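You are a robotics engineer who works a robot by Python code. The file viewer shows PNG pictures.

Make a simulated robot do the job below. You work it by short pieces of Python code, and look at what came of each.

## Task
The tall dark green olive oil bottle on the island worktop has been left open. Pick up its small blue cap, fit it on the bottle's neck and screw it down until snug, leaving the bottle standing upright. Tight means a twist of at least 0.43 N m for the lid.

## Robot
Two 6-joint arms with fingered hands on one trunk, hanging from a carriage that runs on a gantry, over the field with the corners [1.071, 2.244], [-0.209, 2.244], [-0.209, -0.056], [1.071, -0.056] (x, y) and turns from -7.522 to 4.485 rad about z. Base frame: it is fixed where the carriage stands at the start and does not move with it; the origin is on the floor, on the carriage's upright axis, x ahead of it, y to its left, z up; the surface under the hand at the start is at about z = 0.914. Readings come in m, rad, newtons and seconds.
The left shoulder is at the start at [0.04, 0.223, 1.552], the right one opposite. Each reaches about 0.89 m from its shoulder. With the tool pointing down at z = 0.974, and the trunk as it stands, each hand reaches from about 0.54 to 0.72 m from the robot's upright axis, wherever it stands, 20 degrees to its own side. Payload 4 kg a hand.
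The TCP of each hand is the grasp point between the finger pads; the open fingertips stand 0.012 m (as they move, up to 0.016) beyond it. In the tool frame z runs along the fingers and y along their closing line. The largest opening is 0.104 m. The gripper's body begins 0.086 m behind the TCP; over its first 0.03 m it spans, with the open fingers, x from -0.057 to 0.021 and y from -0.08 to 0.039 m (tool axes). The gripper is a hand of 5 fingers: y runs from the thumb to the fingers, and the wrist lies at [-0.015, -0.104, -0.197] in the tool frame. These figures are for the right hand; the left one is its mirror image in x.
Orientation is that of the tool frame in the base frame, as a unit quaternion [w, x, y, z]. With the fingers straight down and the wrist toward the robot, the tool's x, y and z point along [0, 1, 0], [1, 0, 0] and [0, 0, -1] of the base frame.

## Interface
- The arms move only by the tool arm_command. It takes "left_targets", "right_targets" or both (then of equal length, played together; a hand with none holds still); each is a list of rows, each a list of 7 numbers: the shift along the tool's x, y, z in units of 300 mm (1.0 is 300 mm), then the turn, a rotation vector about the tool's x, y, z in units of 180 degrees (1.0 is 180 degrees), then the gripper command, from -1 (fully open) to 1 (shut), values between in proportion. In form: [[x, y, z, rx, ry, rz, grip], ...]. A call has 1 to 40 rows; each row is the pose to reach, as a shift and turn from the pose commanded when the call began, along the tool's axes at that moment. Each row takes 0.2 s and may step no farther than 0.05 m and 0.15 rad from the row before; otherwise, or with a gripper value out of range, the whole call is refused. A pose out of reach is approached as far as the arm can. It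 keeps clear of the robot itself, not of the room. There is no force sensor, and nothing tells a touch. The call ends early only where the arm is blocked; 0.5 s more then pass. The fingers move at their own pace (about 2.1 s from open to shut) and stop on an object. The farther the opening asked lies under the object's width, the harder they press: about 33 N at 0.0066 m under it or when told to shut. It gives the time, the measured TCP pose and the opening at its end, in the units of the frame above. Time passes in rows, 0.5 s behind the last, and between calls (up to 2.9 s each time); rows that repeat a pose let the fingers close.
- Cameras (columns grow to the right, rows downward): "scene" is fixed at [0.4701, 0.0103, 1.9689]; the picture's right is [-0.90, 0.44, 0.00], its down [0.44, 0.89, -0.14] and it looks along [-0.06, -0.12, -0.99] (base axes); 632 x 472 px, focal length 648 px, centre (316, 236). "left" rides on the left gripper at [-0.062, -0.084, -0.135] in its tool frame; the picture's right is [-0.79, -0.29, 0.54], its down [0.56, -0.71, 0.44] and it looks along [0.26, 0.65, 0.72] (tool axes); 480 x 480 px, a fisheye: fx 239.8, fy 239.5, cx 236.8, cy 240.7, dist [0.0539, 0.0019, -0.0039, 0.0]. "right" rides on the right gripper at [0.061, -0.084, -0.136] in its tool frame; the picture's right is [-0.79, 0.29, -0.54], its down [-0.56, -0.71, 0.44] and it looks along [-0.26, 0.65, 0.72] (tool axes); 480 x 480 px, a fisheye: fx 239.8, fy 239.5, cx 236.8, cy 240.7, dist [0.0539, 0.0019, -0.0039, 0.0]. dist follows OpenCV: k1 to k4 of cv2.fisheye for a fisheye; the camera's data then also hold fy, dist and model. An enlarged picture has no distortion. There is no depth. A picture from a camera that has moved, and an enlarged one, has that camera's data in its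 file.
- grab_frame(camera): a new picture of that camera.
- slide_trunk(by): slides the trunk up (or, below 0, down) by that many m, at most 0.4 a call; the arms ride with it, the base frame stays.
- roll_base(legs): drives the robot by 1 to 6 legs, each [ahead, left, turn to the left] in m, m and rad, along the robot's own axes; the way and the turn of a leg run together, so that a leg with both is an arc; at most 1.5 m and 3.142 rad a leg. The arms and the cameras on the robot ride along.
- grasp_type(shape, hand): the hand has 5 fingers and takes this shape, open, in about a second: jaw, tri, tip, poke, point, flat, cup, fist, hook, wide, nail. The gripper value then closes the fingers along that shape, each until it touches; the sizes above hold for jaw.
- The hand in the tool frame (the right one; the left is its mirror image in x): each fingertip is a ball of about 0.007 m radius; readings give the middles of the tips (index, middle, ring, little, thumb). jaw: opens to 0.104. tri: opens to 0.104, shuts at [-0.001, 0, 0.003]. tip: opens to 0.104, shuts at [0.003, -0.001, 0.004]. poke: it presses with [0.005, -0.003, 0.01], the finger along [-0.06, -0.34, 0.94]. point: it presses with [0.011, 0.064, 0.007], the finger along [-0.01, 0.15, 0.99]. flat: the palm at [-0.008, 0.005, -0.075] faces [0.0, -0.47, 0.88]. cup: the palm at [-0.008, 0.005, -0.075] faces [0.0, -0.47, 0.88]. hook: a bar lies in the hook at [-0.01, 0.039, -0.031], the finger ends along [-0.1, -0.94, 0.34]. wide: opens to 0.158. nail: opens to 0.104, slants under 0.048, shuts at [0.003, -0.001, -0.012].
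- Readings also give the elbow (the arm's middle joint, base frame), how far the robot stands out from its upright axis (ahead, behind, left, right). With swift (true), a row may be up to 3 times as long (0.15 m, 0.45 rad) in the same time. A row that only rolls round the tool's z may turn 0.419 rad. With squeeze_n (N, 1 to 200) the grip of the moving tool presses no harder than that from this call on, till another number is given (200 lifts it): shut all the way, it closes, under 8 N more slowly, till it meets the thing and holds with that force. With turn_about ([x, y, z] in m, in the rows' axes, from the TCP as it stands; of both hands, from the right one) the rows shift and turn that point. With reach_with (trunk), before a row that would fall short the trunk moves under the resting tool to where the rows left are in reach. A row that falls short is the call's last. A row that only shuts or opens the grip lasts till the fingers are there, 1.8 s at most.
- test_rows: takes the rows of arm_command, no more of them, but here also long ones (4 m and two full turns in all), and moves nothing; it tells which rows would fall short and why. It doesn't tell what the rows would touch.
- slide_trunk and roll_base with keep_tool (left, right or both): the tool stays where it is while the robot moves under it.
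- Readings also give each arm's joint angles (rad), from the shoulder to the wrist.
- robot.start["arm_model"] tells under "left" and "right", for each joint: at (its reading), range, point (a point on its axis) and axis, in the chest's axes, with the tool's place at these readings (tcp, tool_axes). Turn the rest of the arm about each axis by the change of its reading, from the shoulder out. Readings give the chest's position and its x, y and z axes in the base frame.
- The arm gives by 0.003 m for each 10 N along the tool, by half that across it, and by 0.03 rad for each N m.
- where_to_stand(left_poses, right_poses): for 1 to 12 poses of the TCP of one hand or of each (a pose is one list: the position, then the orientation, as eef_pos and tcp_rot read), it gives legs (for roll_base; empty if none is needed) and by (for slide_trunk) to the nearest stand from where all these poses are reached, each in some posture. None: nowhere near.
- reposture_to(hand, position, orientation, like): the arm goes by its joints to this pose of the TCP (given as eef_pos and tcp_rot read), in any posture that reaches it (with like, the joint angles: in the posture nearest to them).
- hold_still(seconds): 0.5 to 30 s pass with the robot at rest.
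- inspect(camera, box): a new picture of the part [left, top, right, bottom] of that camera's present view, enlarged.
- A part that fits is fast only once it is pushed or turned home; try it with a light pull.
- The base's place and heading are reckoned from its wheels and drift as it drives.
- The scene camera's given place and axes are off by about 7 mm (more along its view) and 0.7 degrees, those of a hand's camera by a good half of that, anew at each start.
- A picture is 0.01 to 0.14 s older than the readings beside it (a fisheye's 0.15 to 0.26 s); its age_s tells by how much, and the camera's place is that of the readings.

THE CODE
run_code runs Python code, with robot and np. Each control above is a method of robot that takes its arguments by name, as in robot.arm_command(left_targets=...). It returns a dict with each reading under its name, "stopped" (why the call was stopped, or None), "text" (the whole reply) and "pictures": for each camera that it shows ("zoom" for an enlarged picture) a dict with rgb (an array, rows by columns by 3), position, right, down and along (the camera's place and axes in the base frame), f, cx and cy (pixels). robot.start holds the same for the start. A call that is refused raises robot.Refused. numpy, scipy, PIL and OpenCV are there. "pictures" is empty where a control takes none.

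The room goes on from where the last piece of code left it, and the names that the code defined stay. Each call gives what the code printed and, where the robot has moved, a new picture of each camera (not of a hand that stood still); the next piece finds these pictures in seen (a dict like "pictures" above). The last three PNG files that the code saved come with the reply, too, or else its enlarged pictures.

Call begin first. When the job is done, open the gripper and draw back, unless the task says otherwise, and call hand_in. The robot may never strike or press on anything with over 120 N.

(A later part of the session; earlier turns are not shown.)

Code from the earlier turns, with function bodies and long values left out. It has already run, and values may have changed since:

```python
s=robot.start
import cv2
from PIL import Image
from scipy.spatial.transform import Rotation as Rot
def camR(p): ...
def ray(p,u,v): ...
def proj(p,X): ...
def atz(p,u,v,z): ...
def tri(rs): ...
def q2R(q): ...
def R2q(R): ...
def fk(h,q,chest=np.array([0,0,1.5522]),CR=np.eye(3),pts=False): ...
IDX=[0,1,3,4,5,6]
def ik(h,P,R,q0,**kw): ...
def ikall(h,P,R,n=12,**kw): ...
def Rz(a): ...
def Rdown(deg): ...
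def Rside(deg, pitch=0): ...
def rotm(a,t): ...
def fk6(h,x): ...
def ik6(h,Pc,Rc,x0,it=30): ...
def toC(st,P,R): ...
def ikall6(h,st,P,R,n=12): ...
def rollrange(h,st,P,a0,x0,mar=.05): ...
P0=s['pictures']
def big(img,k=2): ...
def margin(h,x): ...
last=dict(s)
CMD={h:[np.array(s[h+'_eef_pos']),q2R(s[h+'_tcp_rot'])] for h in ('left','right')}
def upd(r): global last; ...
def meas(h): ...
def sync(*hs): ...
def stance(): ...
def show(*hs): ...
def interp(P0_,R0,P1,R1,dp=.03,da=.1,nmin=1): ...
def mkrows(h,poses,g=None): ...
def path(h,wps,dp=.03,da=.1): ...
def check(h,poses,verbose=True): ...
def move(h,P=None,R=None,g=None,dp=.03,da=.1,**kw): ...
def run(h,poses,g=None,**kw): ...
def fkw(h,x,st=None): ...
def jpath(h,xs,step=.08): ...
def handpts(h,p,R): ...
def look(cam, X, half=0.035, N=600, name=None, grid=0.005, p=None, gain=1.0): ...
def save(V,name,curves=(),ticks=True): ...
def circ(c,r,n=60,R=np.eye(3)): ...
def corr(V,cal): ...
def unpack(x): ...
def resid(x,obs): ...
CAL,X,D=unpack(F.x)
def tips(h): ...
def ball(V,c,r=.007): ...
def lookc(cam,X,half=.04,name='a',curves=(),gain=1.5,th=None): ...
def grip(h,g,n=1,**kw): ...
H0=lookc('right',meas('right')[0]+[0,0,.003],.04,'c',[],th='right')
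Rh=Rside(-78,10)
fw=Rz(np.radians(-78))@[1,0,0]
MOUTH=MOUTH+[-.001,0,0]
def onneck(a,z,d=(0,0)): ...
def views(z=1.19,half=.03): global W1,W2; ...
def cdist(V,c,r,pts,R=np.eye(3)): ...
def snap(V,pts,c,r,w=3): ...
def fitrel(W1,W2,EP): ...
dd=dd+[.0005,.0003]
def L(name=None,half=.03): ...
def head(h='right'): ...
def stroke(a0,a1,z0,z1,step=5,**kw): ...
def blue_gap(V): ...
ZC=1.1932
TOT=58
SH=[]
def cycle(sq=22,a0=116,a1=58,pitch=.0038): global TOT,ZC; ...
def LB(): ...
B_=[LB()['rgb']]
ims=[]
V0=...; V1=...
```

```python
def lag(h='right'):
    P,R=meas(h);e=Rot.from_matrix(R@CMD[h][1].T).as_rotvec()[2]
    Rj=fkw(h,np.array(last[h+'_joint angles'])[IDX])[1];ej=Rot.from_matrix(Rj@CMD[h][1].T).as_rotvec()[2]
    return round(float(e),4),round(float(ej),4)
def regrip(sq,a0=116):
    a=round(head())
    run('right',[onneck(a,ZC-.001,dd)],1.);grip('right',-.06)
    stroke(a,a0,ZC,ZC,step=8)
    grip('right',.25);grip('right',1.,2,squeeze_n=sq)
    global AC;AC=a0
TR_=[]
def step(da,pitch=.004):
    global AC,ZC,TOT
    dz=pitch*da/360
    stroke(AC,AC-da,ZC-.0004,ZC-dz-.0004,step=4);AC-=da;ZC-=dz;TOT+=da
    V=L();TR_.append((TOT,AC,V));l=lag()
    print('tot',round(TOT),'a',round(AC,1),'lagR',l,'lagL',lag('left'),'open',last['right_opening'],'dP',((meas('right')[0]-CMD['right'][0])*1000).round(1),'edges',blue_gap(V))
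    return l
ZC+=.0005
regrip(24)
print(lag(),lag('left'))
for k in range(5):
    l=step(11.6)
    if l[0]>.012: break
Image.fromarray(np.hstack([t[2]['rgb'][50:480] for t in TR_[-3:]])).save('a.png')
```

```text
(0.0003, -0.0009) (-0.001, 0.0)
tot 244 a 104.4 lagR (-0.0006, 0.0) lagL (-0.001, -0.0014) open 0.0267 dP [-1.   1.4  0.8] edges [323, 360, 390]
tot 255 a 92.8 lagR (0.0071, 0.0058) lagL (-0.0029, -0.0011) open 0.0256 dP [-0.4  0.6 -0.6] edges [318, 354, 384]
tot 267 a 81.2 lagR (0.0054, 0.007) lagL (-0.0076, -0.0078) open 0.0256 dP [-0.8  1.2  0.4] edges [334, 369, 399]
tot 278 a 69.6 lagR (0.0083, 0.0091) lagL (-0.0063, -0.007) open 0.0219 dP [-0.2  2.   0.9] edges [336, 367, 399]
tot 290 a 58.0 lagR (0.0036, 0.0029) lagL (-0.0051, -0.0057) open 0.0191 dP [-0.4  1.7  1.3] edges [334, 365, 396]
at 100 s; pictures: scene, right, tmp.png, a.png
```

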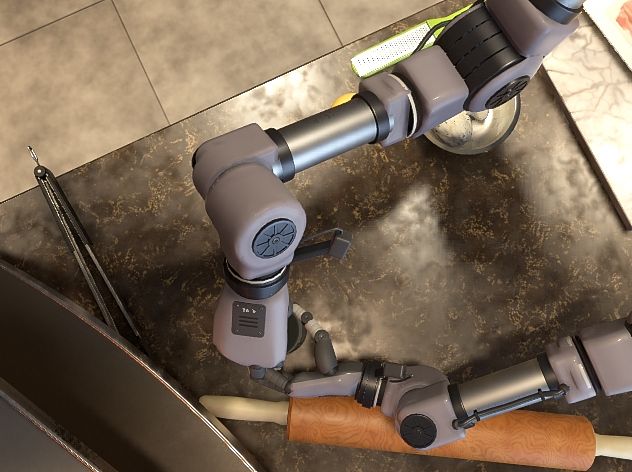

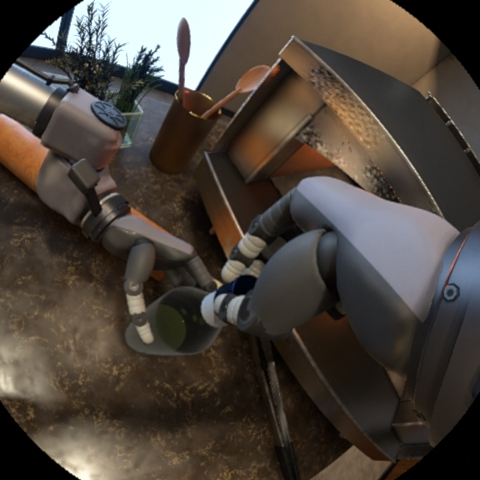

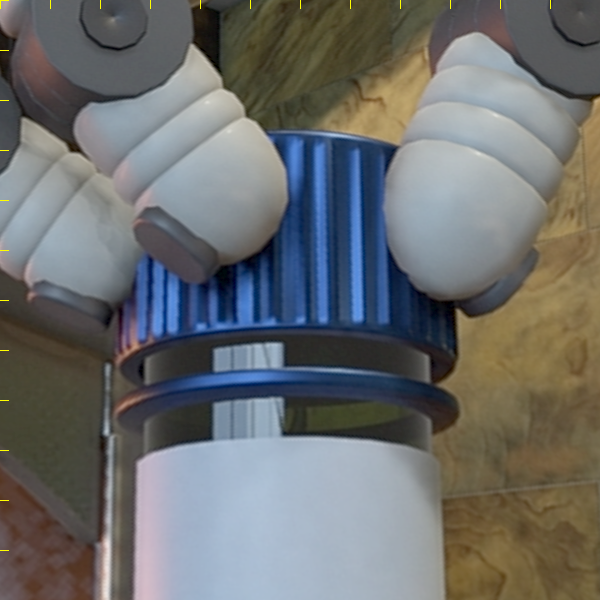

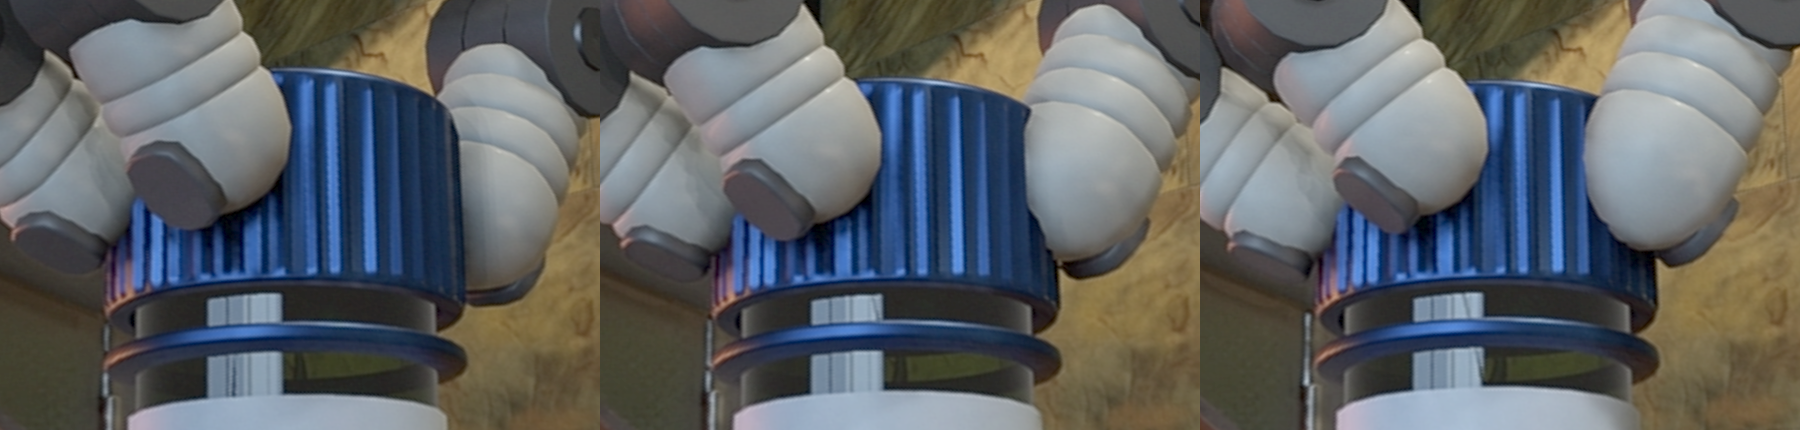

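```python
print(last['right_fingertips'])
grip('right',1.,2,squeeze_n=6)
grip('right',.2);grip('right',-.25)
show();print(lag(),lag('left'))
V=L('a');print(blue_gap(V))
run('right',[onneck(58,1.20,dd),onneck(58,1.215,dd),onneck(58,1.23,dd)])
move('right',[.47,-.10,1.235],Rdown(65))
cb=[(circ([.5172,.0034,z],r),(0,255,0)) for z,r in ((.916,.036),(1.06,.0375),(1.168,.0176),(1.189,.0146))]
N3=lookc('scene',[.517,.003,1.168],.05,'b',cb)
Vb=lookc('right',[.517,.003,1.06],.17,'c',cb)
```

```text
[[0.0064, 0.0097, 0.0013], [-0.0097, 0.02, 0.0044], [-0.0263, -0.0036, -0.0661], [-0.0423, -0.0071, -0.0706], [0.0016, -0.0139, 0.0024]]
t 104.1 stopped None chest [-0.0608, 0.0195, 1.5846]
left [0.5138 0.0034 1.0601] dP mm [-0.   0.6  1.1] dR [ 0.     -0.0031 -0.0015] open 0.059 q [0.3, -0.105, 0.0, 0.937, 1.674, -0.653, -0.469]
right [0.5125 0.0031 1.1917] dP mm [ 0.2 -0.2  0.9] dR [ 0.0038 -0.0011 -0.0008] open 0.0645 q [0.515, -0.126, 0.0, 1.33, -2.724, 1.464, 2.21]
(-0.0008, -0.0018) (-0.0015, -0.0008)
[310, 347, 376]
check right n 4 margin 0.15 jump 0.08 err 0.0000 [ 0.48  0.13  1.54 -2.43  1.69  2.17] elbow [ 0.162 -0.248  1.295]
at 106 s; pictures: scene, right, left, a.png, b.png, c.png
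```

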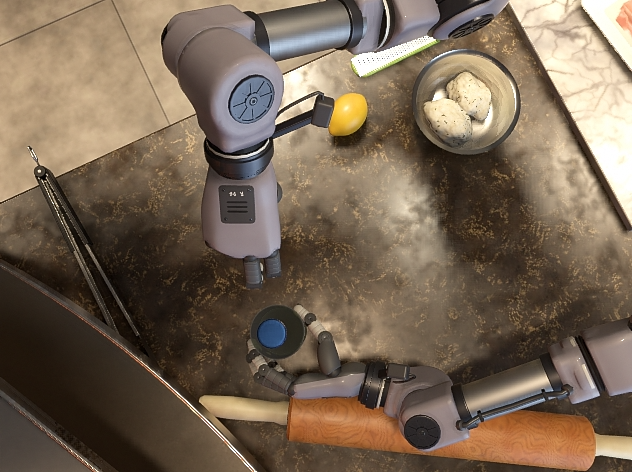

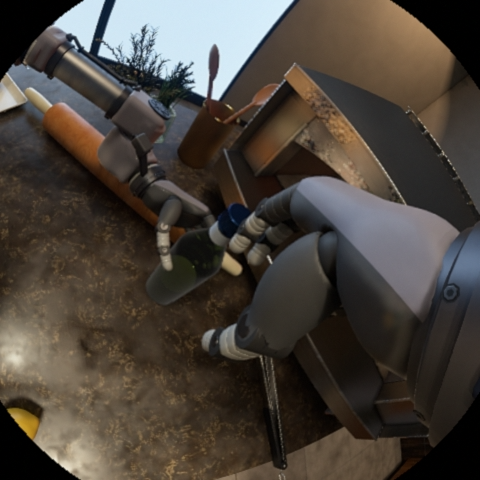

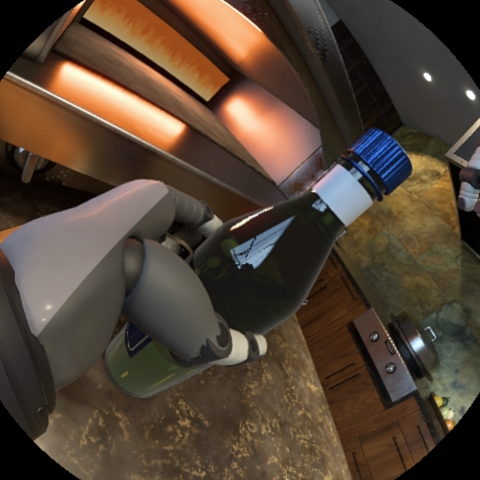

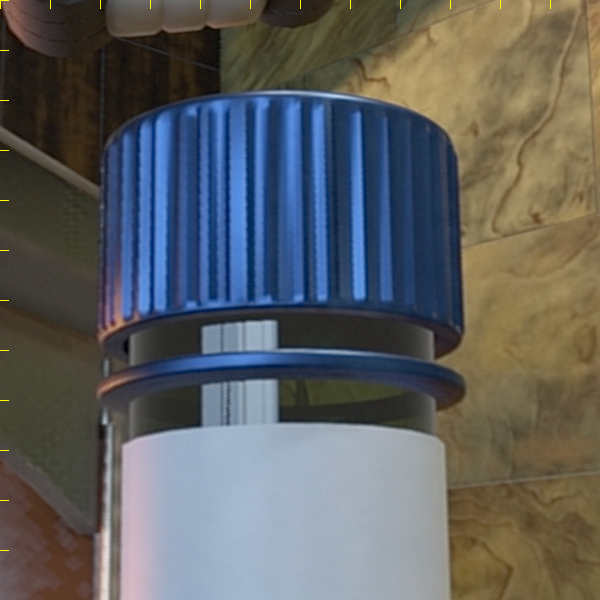

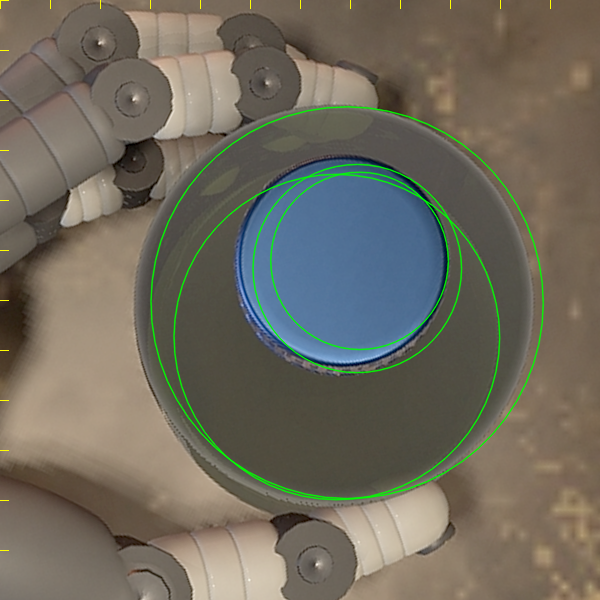

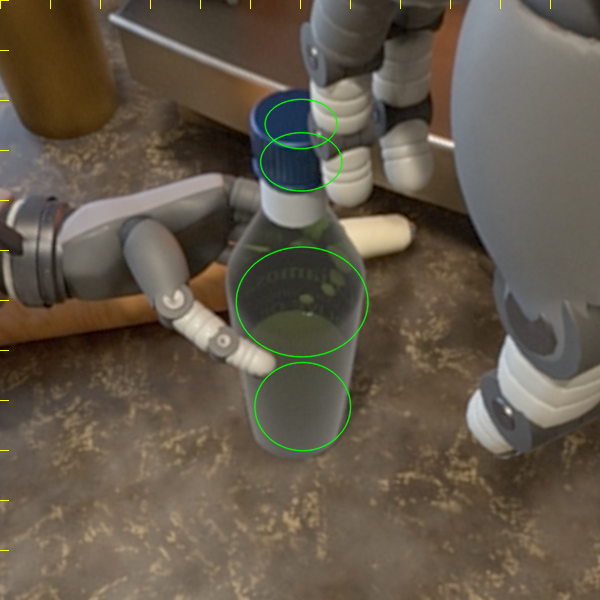

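```python
grip('left',1.,2,squeeze_n=6);grip('left',-.6);grip('left',-.85)
N4=lookc('scene',[.517,.003,1.168],.05,'a',cb)
move('left',CMD['left'][0]+[0,.001,0]+fw*.001,Rh)
grip('left',1.,3,squeeze_n=5);grip('left',1.,2,squeeze_n=18);grip('left',1.,3,squeeze_n=200);show('left');print(last['left_fingertips'])
N5=lookc('scene',[.517,.003,1.168],.05,'b',cb)
L('c');
```

```text
check left n 1 margin 0.12 jump 0.01 err 0.0000 [ 0.31 -0.1   0.92  1.69 -0.65 -0.49] elbow [0.112 0.208 1.268]
t 113.3 stopped None chest [-0.0608, 0.0194, 1.5846]
left [0.515  0.0022 1.0604] dP mm [ 1.  -0.6  1.4] dR [-0.0021 -0.0017  0.0027] open 0.0603 q [0.305, -0.105, 0.0, 0.927, 1.686, -0.651, -0.482]
[[-0.0095, 0.0362, 0.0038], [0.0098, 0.0369, 0.0044], [0.0281, 0.0389, -0.0001], [0.0502, 0.0357, -0.0117], [-0.0002, -0.0406, 0.003]]
at 113 s; pictures: scene, a.png, b.png, c.png
```

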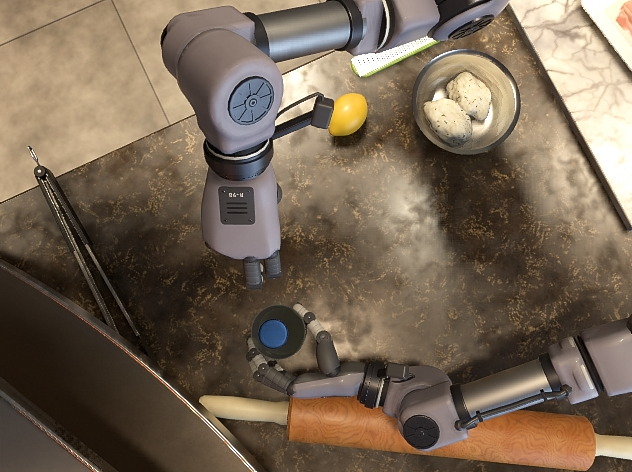

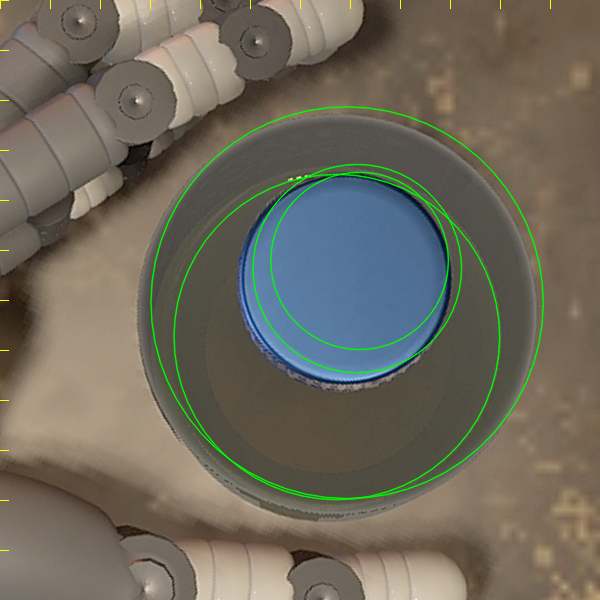

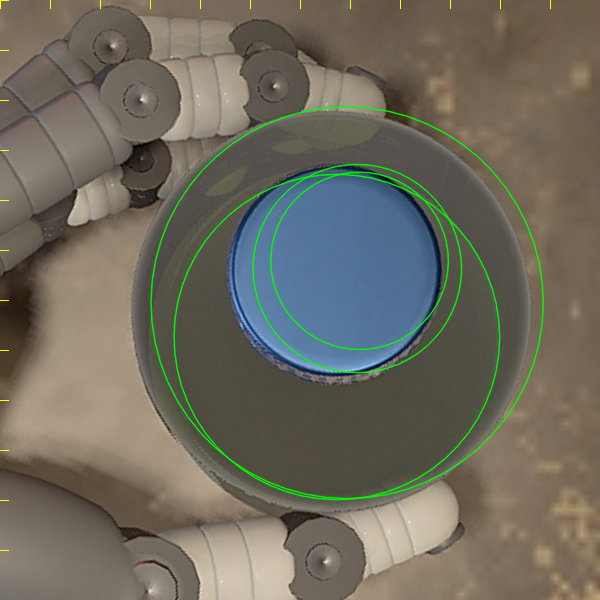

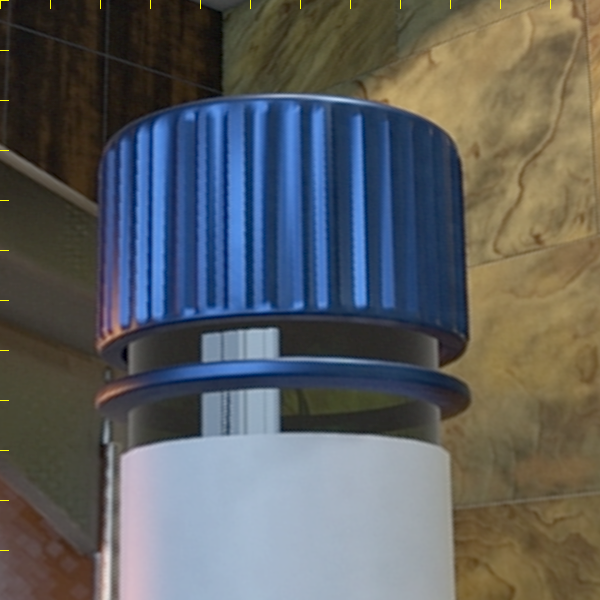

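```python
dd=np.array([-.0036,.0034]);coff=np.array([.0005,0,0]);ZC=1.1912
run('right',path('right',[onneck(100,1.235,dd),onneck(114,1.225,dd)],dp=.02))
run('right',[onneck(114,z,dd) for z in (1.215,1.205,1.197,ZC)])
grip('right',.15);show('right')
def inhand(name='b',half=.03,c=(0,0,-.004)):
    P,R=meas('right');W=lookc('right',P+R@[0,0,.003],half,name)
    cw=P+R@np.array(c);Rc=R@np.diag([1,-1,-1])
    save(W,name,[(circ(cw,.0171,R=Rc),(0,255,0)),(circ(cw+R@[0,0,.0194],.0174,R=Rc),(0,255,0))]);return W
Wi=inhand('b');L('a');
```

```text
t 118.6 stopped None chest [-0.0608, 0.0194, 1.5846]
right [0.5124 0.0075 1.1912] dP mm [-0.7  0.5  0. ] dR [0.002  0.0004 0.0002] open 0.044 q [0.904, -0.115, 0.0, 0.62, -2.595, 1.73, 1.283]
at 119 s; pictures: scene, right, b.png, a.png
```

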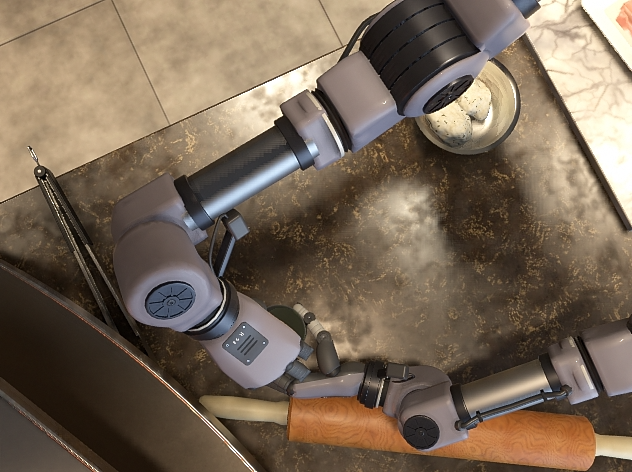

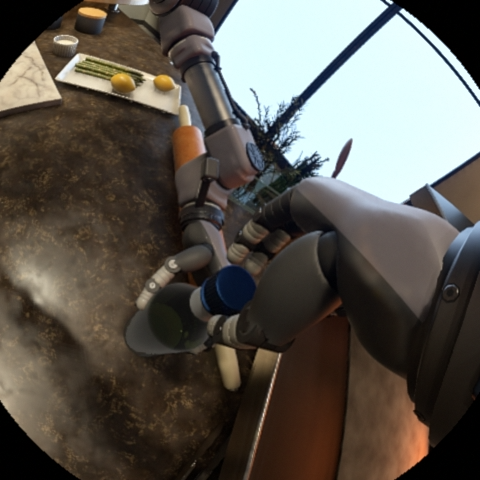

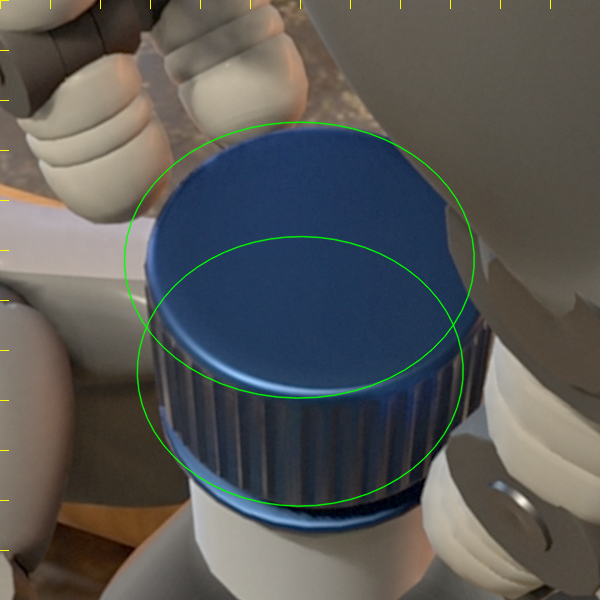

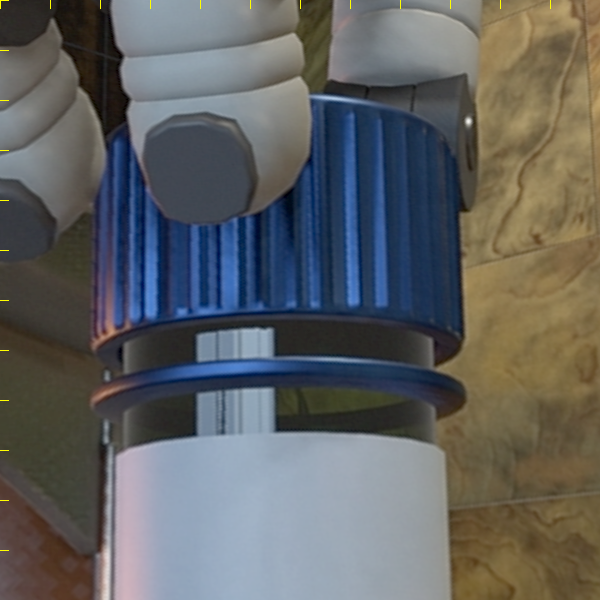

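```python
Rs=q2R(s['right_tcp_rot']);Cs=Rs.T@camR(P0['right']);Fl=np.diag([1,-1,-1.])
def toolview(p,name=None,c=(0,0,-.004)):
    q=dict(p);q['position']=Fl@(np.array([.061,-.084,-.136])+CAL['right'][:3]);C=Fl@Rot.from_rotvec(CAL['right'][3:]).as_matrix()@Cs
    q['right'],q['down'],q['along']=C.T
    V=look('right',[0,0,-.003],.03,p=q,gain=1.5);cw=Fl@np.array(c)
    im=V['rgb'].copy()
    for pts in (circ(cw,.0171),circ(cw-[0,0,.0194],.0174)):
        cv2.polylines(im,[(proj(V,pts)*16).astype(np.int32)],False,(0,255,0),1,cv2.LINE_AA,4)
    V['ov']=im
    return V
def RZ(): return robot.inspect(camera='right',box=[175,225,295,345])['pictures']['zoom']
T0=toolview(H0['src']);T1=toolview(RZ())
Image.fromarray(np.hstack([T0['ov'],T1['ov']])).save('a.png')
```

```text
at 119 s; pictures: a.png
```

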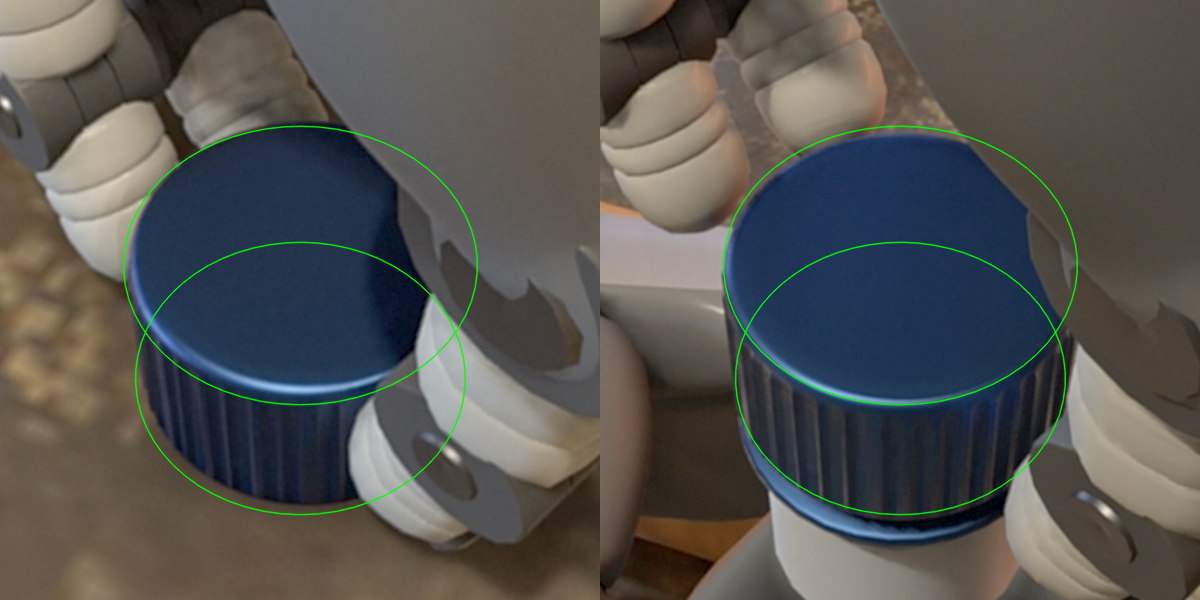

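```python
R_=Rdown(114);Pn=CMD['right'][0]+R_@[-.001,-.0005,.0005]
coff=np.array([.001,0,0]);dd=(Pn+R_@coff)[:2]-MOUTH[:2];ZC=Pn[2];AC=114
run('right',[onneck(114,ZC,dd)]*2)
grip('right',1.,2,squeeze_n=6);grip('right',1.,2,squeeze_n=18);grip('right',1.,3,squeeze_n=200)
show();print(last['right_fingertips'],lag(),lag('left'))
T1=toolview(RZ());V=L()
Image.fromarray(np.hstack([T1['ov'],V['rgb']])).save('a.png');print(blue_gap(V))
```

```text
t 123.2 stopped None chest [-0.0609, 0.0194, 1.5846]
left [0.5148 0.002  1.0604] dP mm [ 0.8 -0.8  1.4] dR [-0.001  -0.0043 -0.0007] open 0.0586 q [0.307, -0.105, 0.0, 0.925, 1.688, -0.653, -0.485]
right [0.5123 0.0067 1.1905] dP mm [-1.9 -0.3 -0.2] dR [0.002  0.0004 0.0002] open 0.0242 q [0.909, -0.115, 0.0, 0.606, -2.595, 1.723, 1.279]
[[0.0077, 0.0214, 0.0041], [-0.0105, 0.0188, 0.0038], [-0.0266, -0.004, -0.0651], [-0.0429, -0.0065, -0.0699], [0.0, -0.021, 0.0025]] (0.0002, 0.0001) (-0.0007, 0.0004)
[318, 355, 386]
at 123 s; pictures: scene, right, tmp.png, a.png
```

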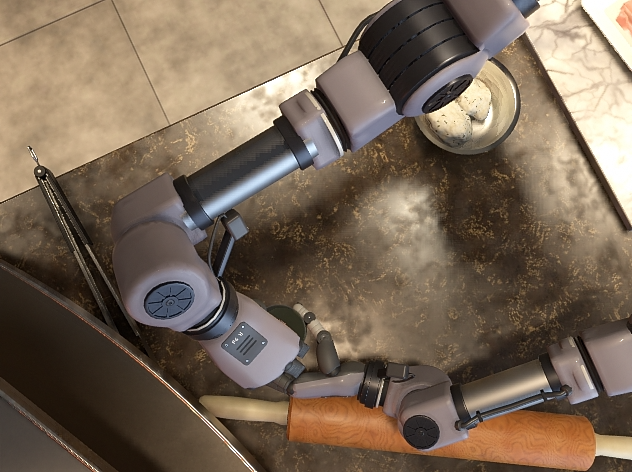

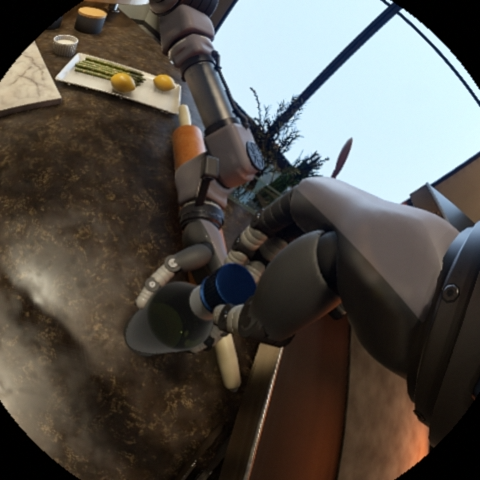

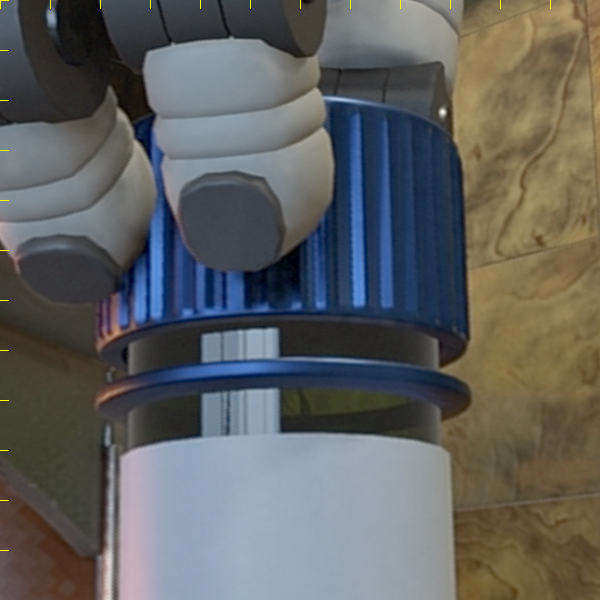

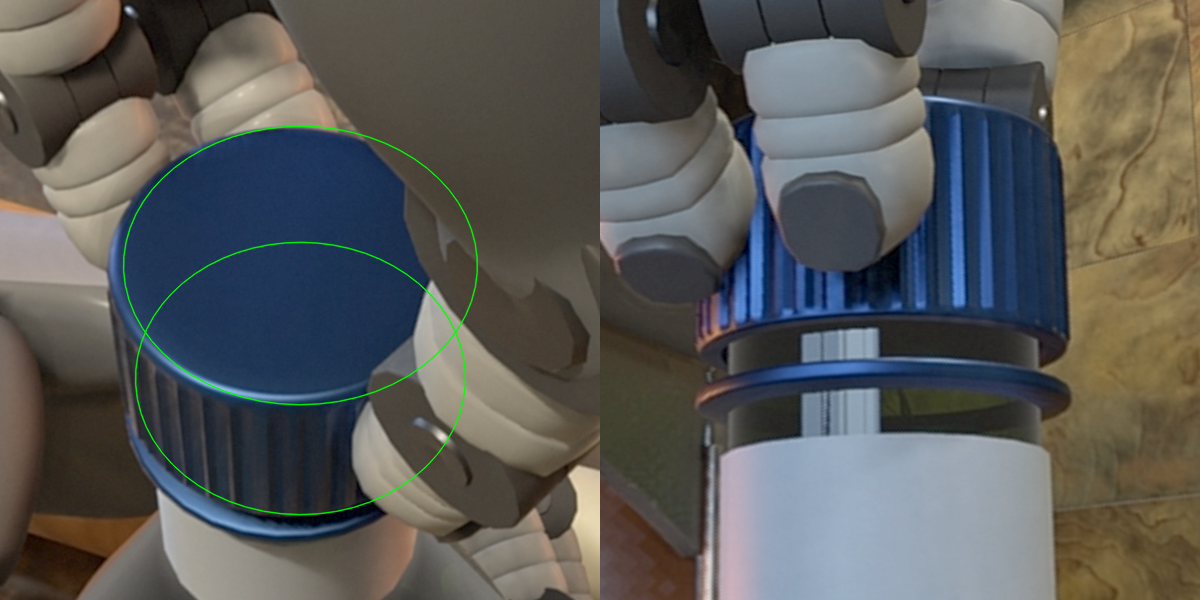

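```python
TV=[(T1,V)]
def tstep(da=3):
    l=step(da,pitch=.002);T=toolview(RZ());TV.append((T,TR_[-1][2]));print('     tips',last['right_fingertips'][0],last['right_fingertips'][1],last['right_fingertips'][4]);return l
def sheet(n):
    a=np.hstack([cv2.resize(t[0]['ov'],(400,400)) for t in TV[-n:]]);Image.fromarray(a).save('a.png')
    b=np.vstack([cv2.resize(t[1]['rgb'][270:400,60:510],None,fx=2,fy=1.3) for t in TV[-n:]]);Image.fromarray(b).save('b.png')
ZC+=.0004
for k in range(4):
    l=tstep(3)
    if l[1]>.02: break
sheet(5)
```

```text
tot 293 a 111 lagR (-0.0004, -0.003) lagL (-0.0007, -0.0006) open 0.0242 dP [-2.2 -0.1 -0.3] edges [318, 355, 386]
     tips [0.0077, 0.0214, 0.0041] [-0.0105, 0.0188, 0.0038] [-0.0009, -0.0212, 0.0033]
tot 296 a 108 lagR (0.001, 0.0028) lagL (-0.0026, -0.002) open 0.0227 dP [-2.2 -0.3 -0.4] edges [326, 363, 394]
     tips [0.0077, 0.0214, 0.0041] [-0.0105, 0.0188, 0.0038] [-0.0016, -0.0201, 0.0018]
tot 299 a 105 lagR (0.007, 0.0051) lagL (-0.0046, -0.0045) open 0.0226 dP [-1.6 -0.6 -0.3] edges [324, 359, 390]
     tips [0.0071, 0.0199, 0.0041] [-0.0105, 0.0188, 0.0038] [-0.0027, -0.02, 0.0017]
tot 302 a 102 lagR (0.011, 0.0106) lagL (-0.0076, -0.0087) open 0.0221 dP [-1.8  0.  -0.2] edges [313, 350, 381]
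     tips [0.0071, 0.0199, 0.0041] [-0.0105, 0.0188, 0.0038] [-0.0027, -0.02, 0.0017]
at 126 s; pictures: scene, right, tmp.png, a.png, b.png
```

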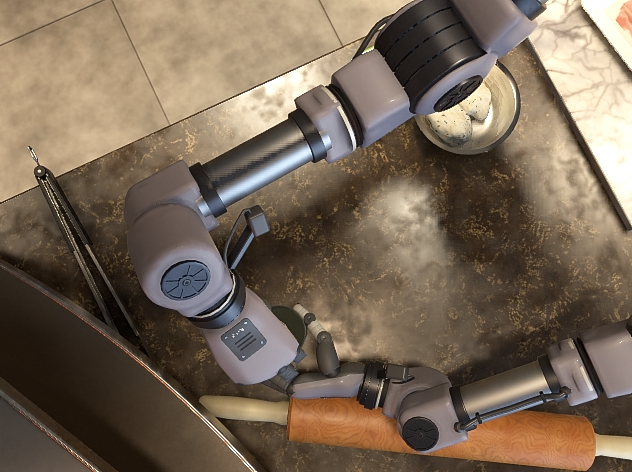

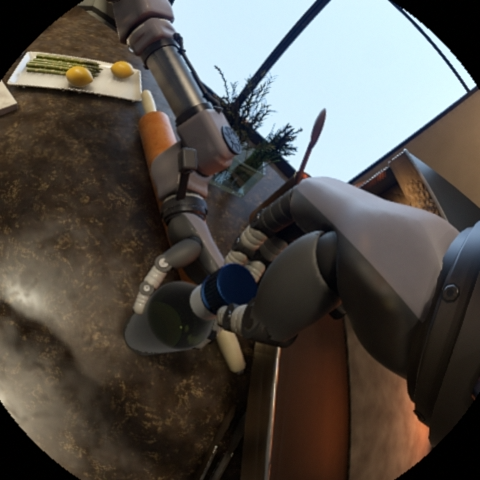

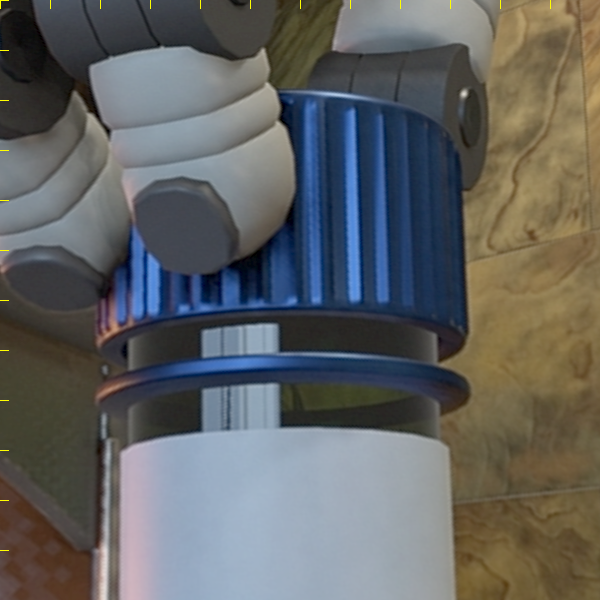

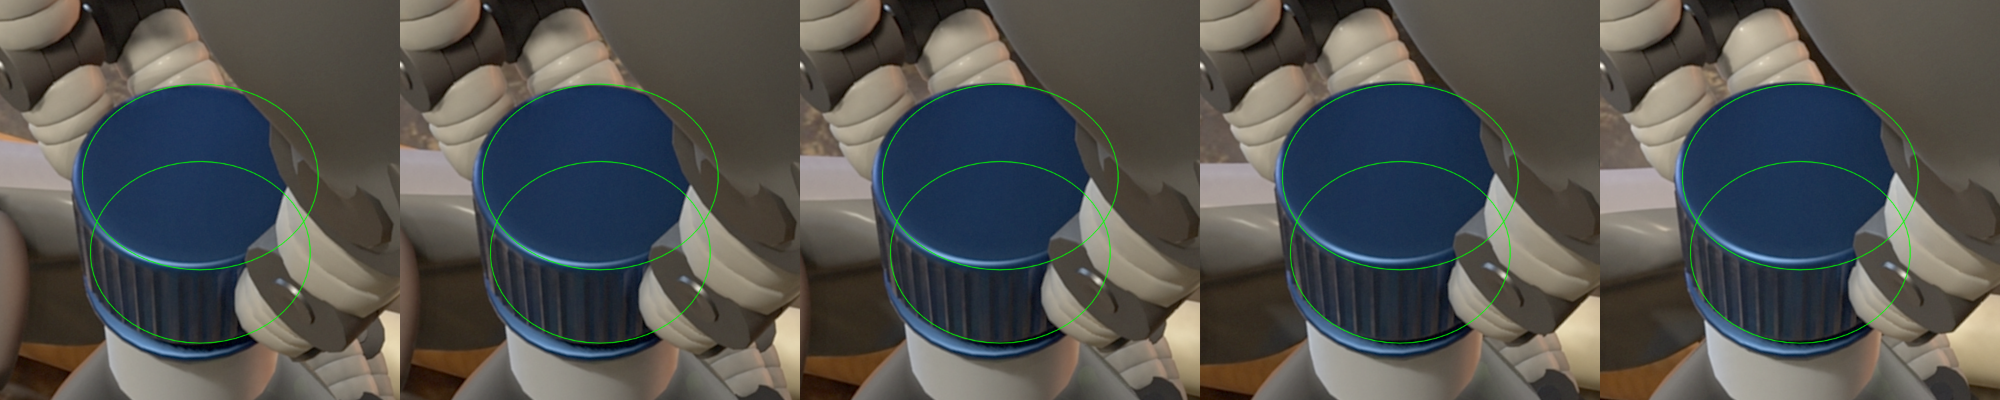

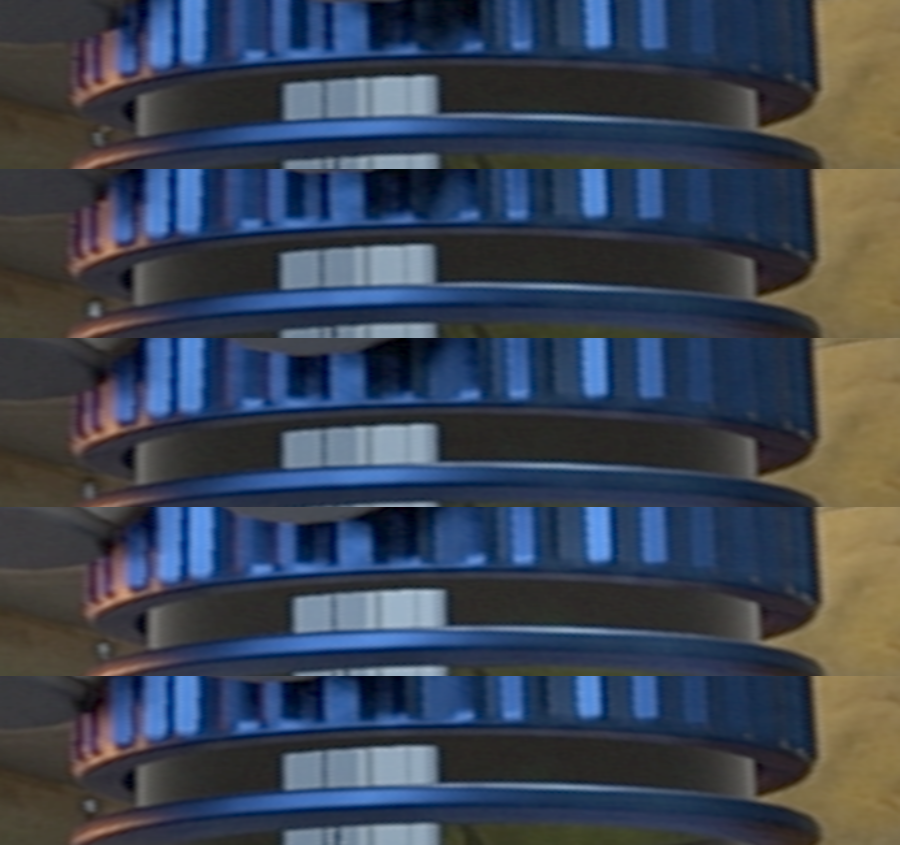

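```python
for k in range(4):
    l=tstep(2)
    if min(l)>.02: break
sheet(5)
```

```text
tot 304 a 100 lagR (0.0137, 0.0129) lagL (-0.0127, -0.0123) open 0.0221 dP [ 1.1  1.5 -0. ] edges [314, 351, 381]
     tips [0.0074, 0.0211, 0.0037] [-0.0103, 0.0185, 0.0031] [-0.0011, -0.0202, 0.0024]
tot 306 a 98 lagR (0.0125, 0.0121) lagL (-0.0117, -0.0123) open 0.022 dP [ 1.5  1.  -0. ] edges [314, 351, 381]
     tips [0.0074, 0.0211, 0.0037] [-0.0103, 0.0185, 0.0031] [-0.0011, -0.0202, 0.0024]
tot 308 a 96 lagR (0.0154, 0.0142) lagL (-0.0137, -0.0125) open 0.0221 dP [ 0.  -0.6  0.7] edges [313, 350, 381]
     tips [0.0074, 0.0211, 0.0037] [-0.0093, 0.0166, 0.0029] [-0.0011, -0.0202, 0.0027]
tot 310 a 94 lagR (0.0162, 0.016) lagL (-0.0151, -0.0148) open 0.022 dP [-0.1 -0.8  0.7] edges [307, 344, 375]
     tips [0.0074, 0.0211, 0.0037] [-0.0093, 0.0166, 0.0029] [-0.0011, -0.0202, 0.0027]
at 130 s; pictures: scene, right, tmp.png, a.png, b.png
```

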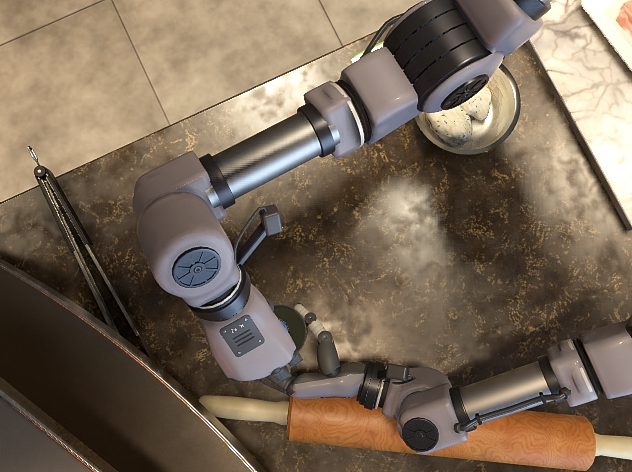

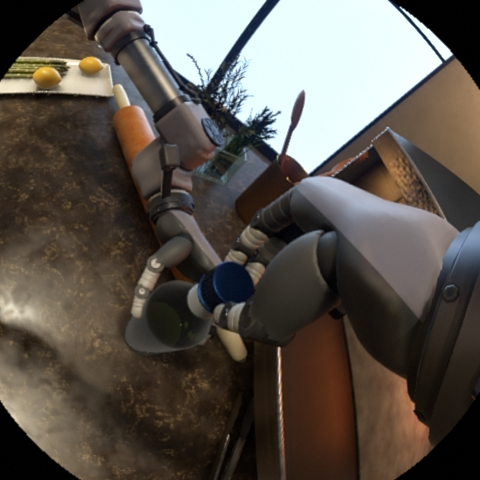

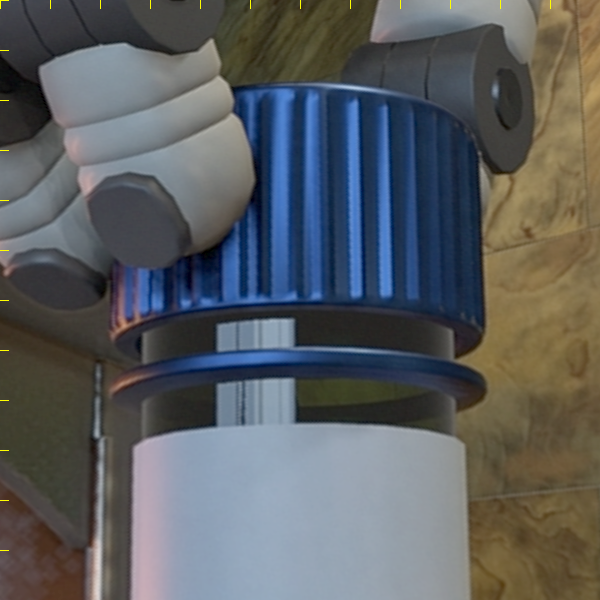

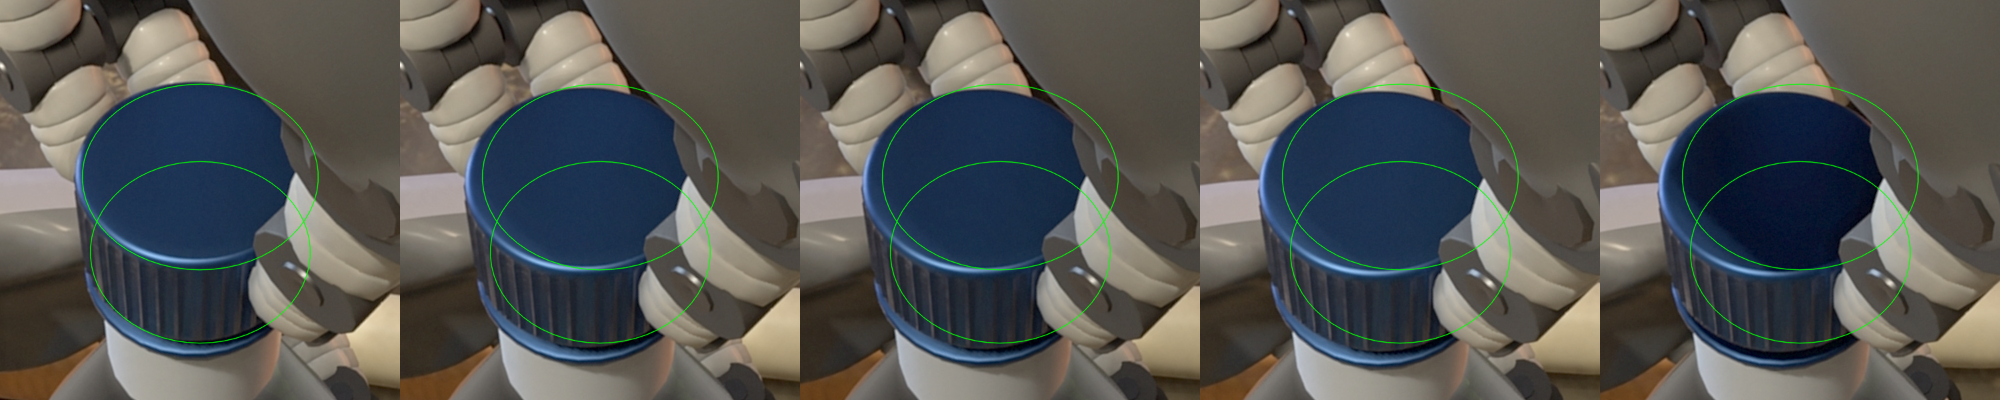

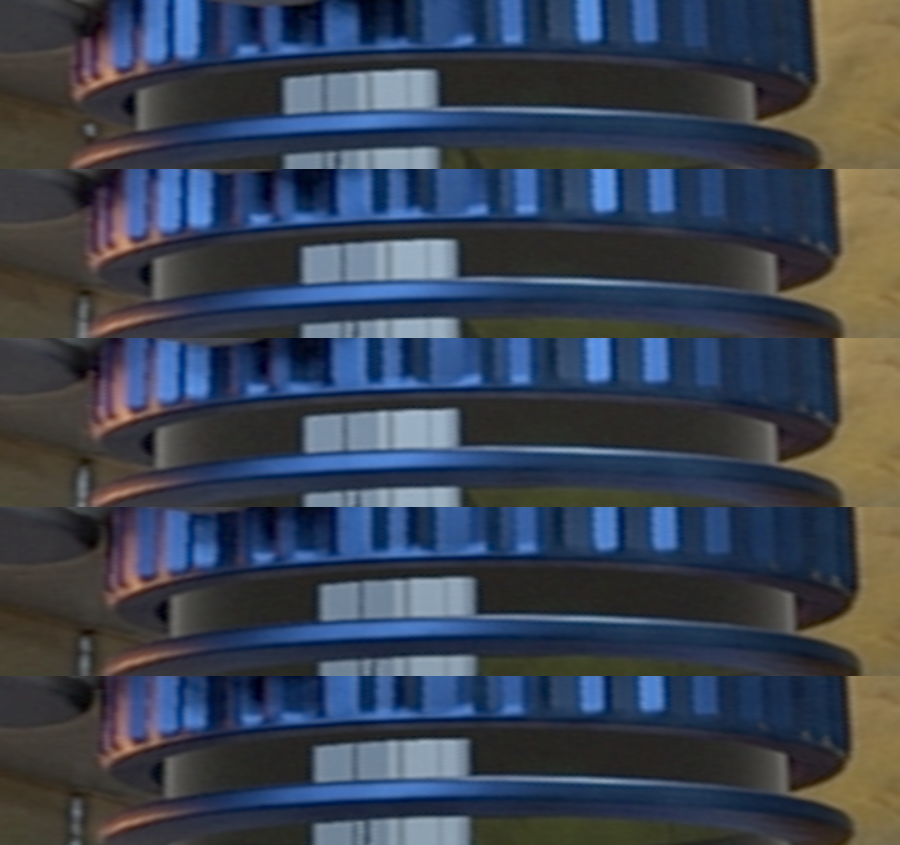

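```python
LBa=LB()['rgb']
best=.016
for k in range(4):
    l=tstep(2)
    m=(l[0]+l[1])/2
    if m>.0205 or m<best-.002: break
    best=max(best,m)
sheet(5)
Image.fromarray(np.hstack([B_[-1],LBa,LB()['rgb']])).save('c.png')
```

```text
tot 312 a 92 lagR (0.0171, 0.0177) lagL (-0.0151, -0.0141) open 0.0221 dP [ 0.1 -0.1  0.7] edges [307, 344, 375]
     tips [0.0074, 0.0211, 0.0037] [-0.0093, 0.0166, 0.0029] [-0.0011, -0.0202, 0.0027]
tot 314 a 90 lagR (0.01, 0.0089) lagL (-0.0104, -0.0105) open 0.0203 dP [2.4 0.1 0.5] edges [300, 336, 369, 418]
     tips [0.0084, 0.0229, 0.0039] [-0.0097, 0.0066, -0.0014] [0.0051, -0.0179, 0.003]
at 131 s; pictures: scene, right, b.png, tmp.png, c.png
```

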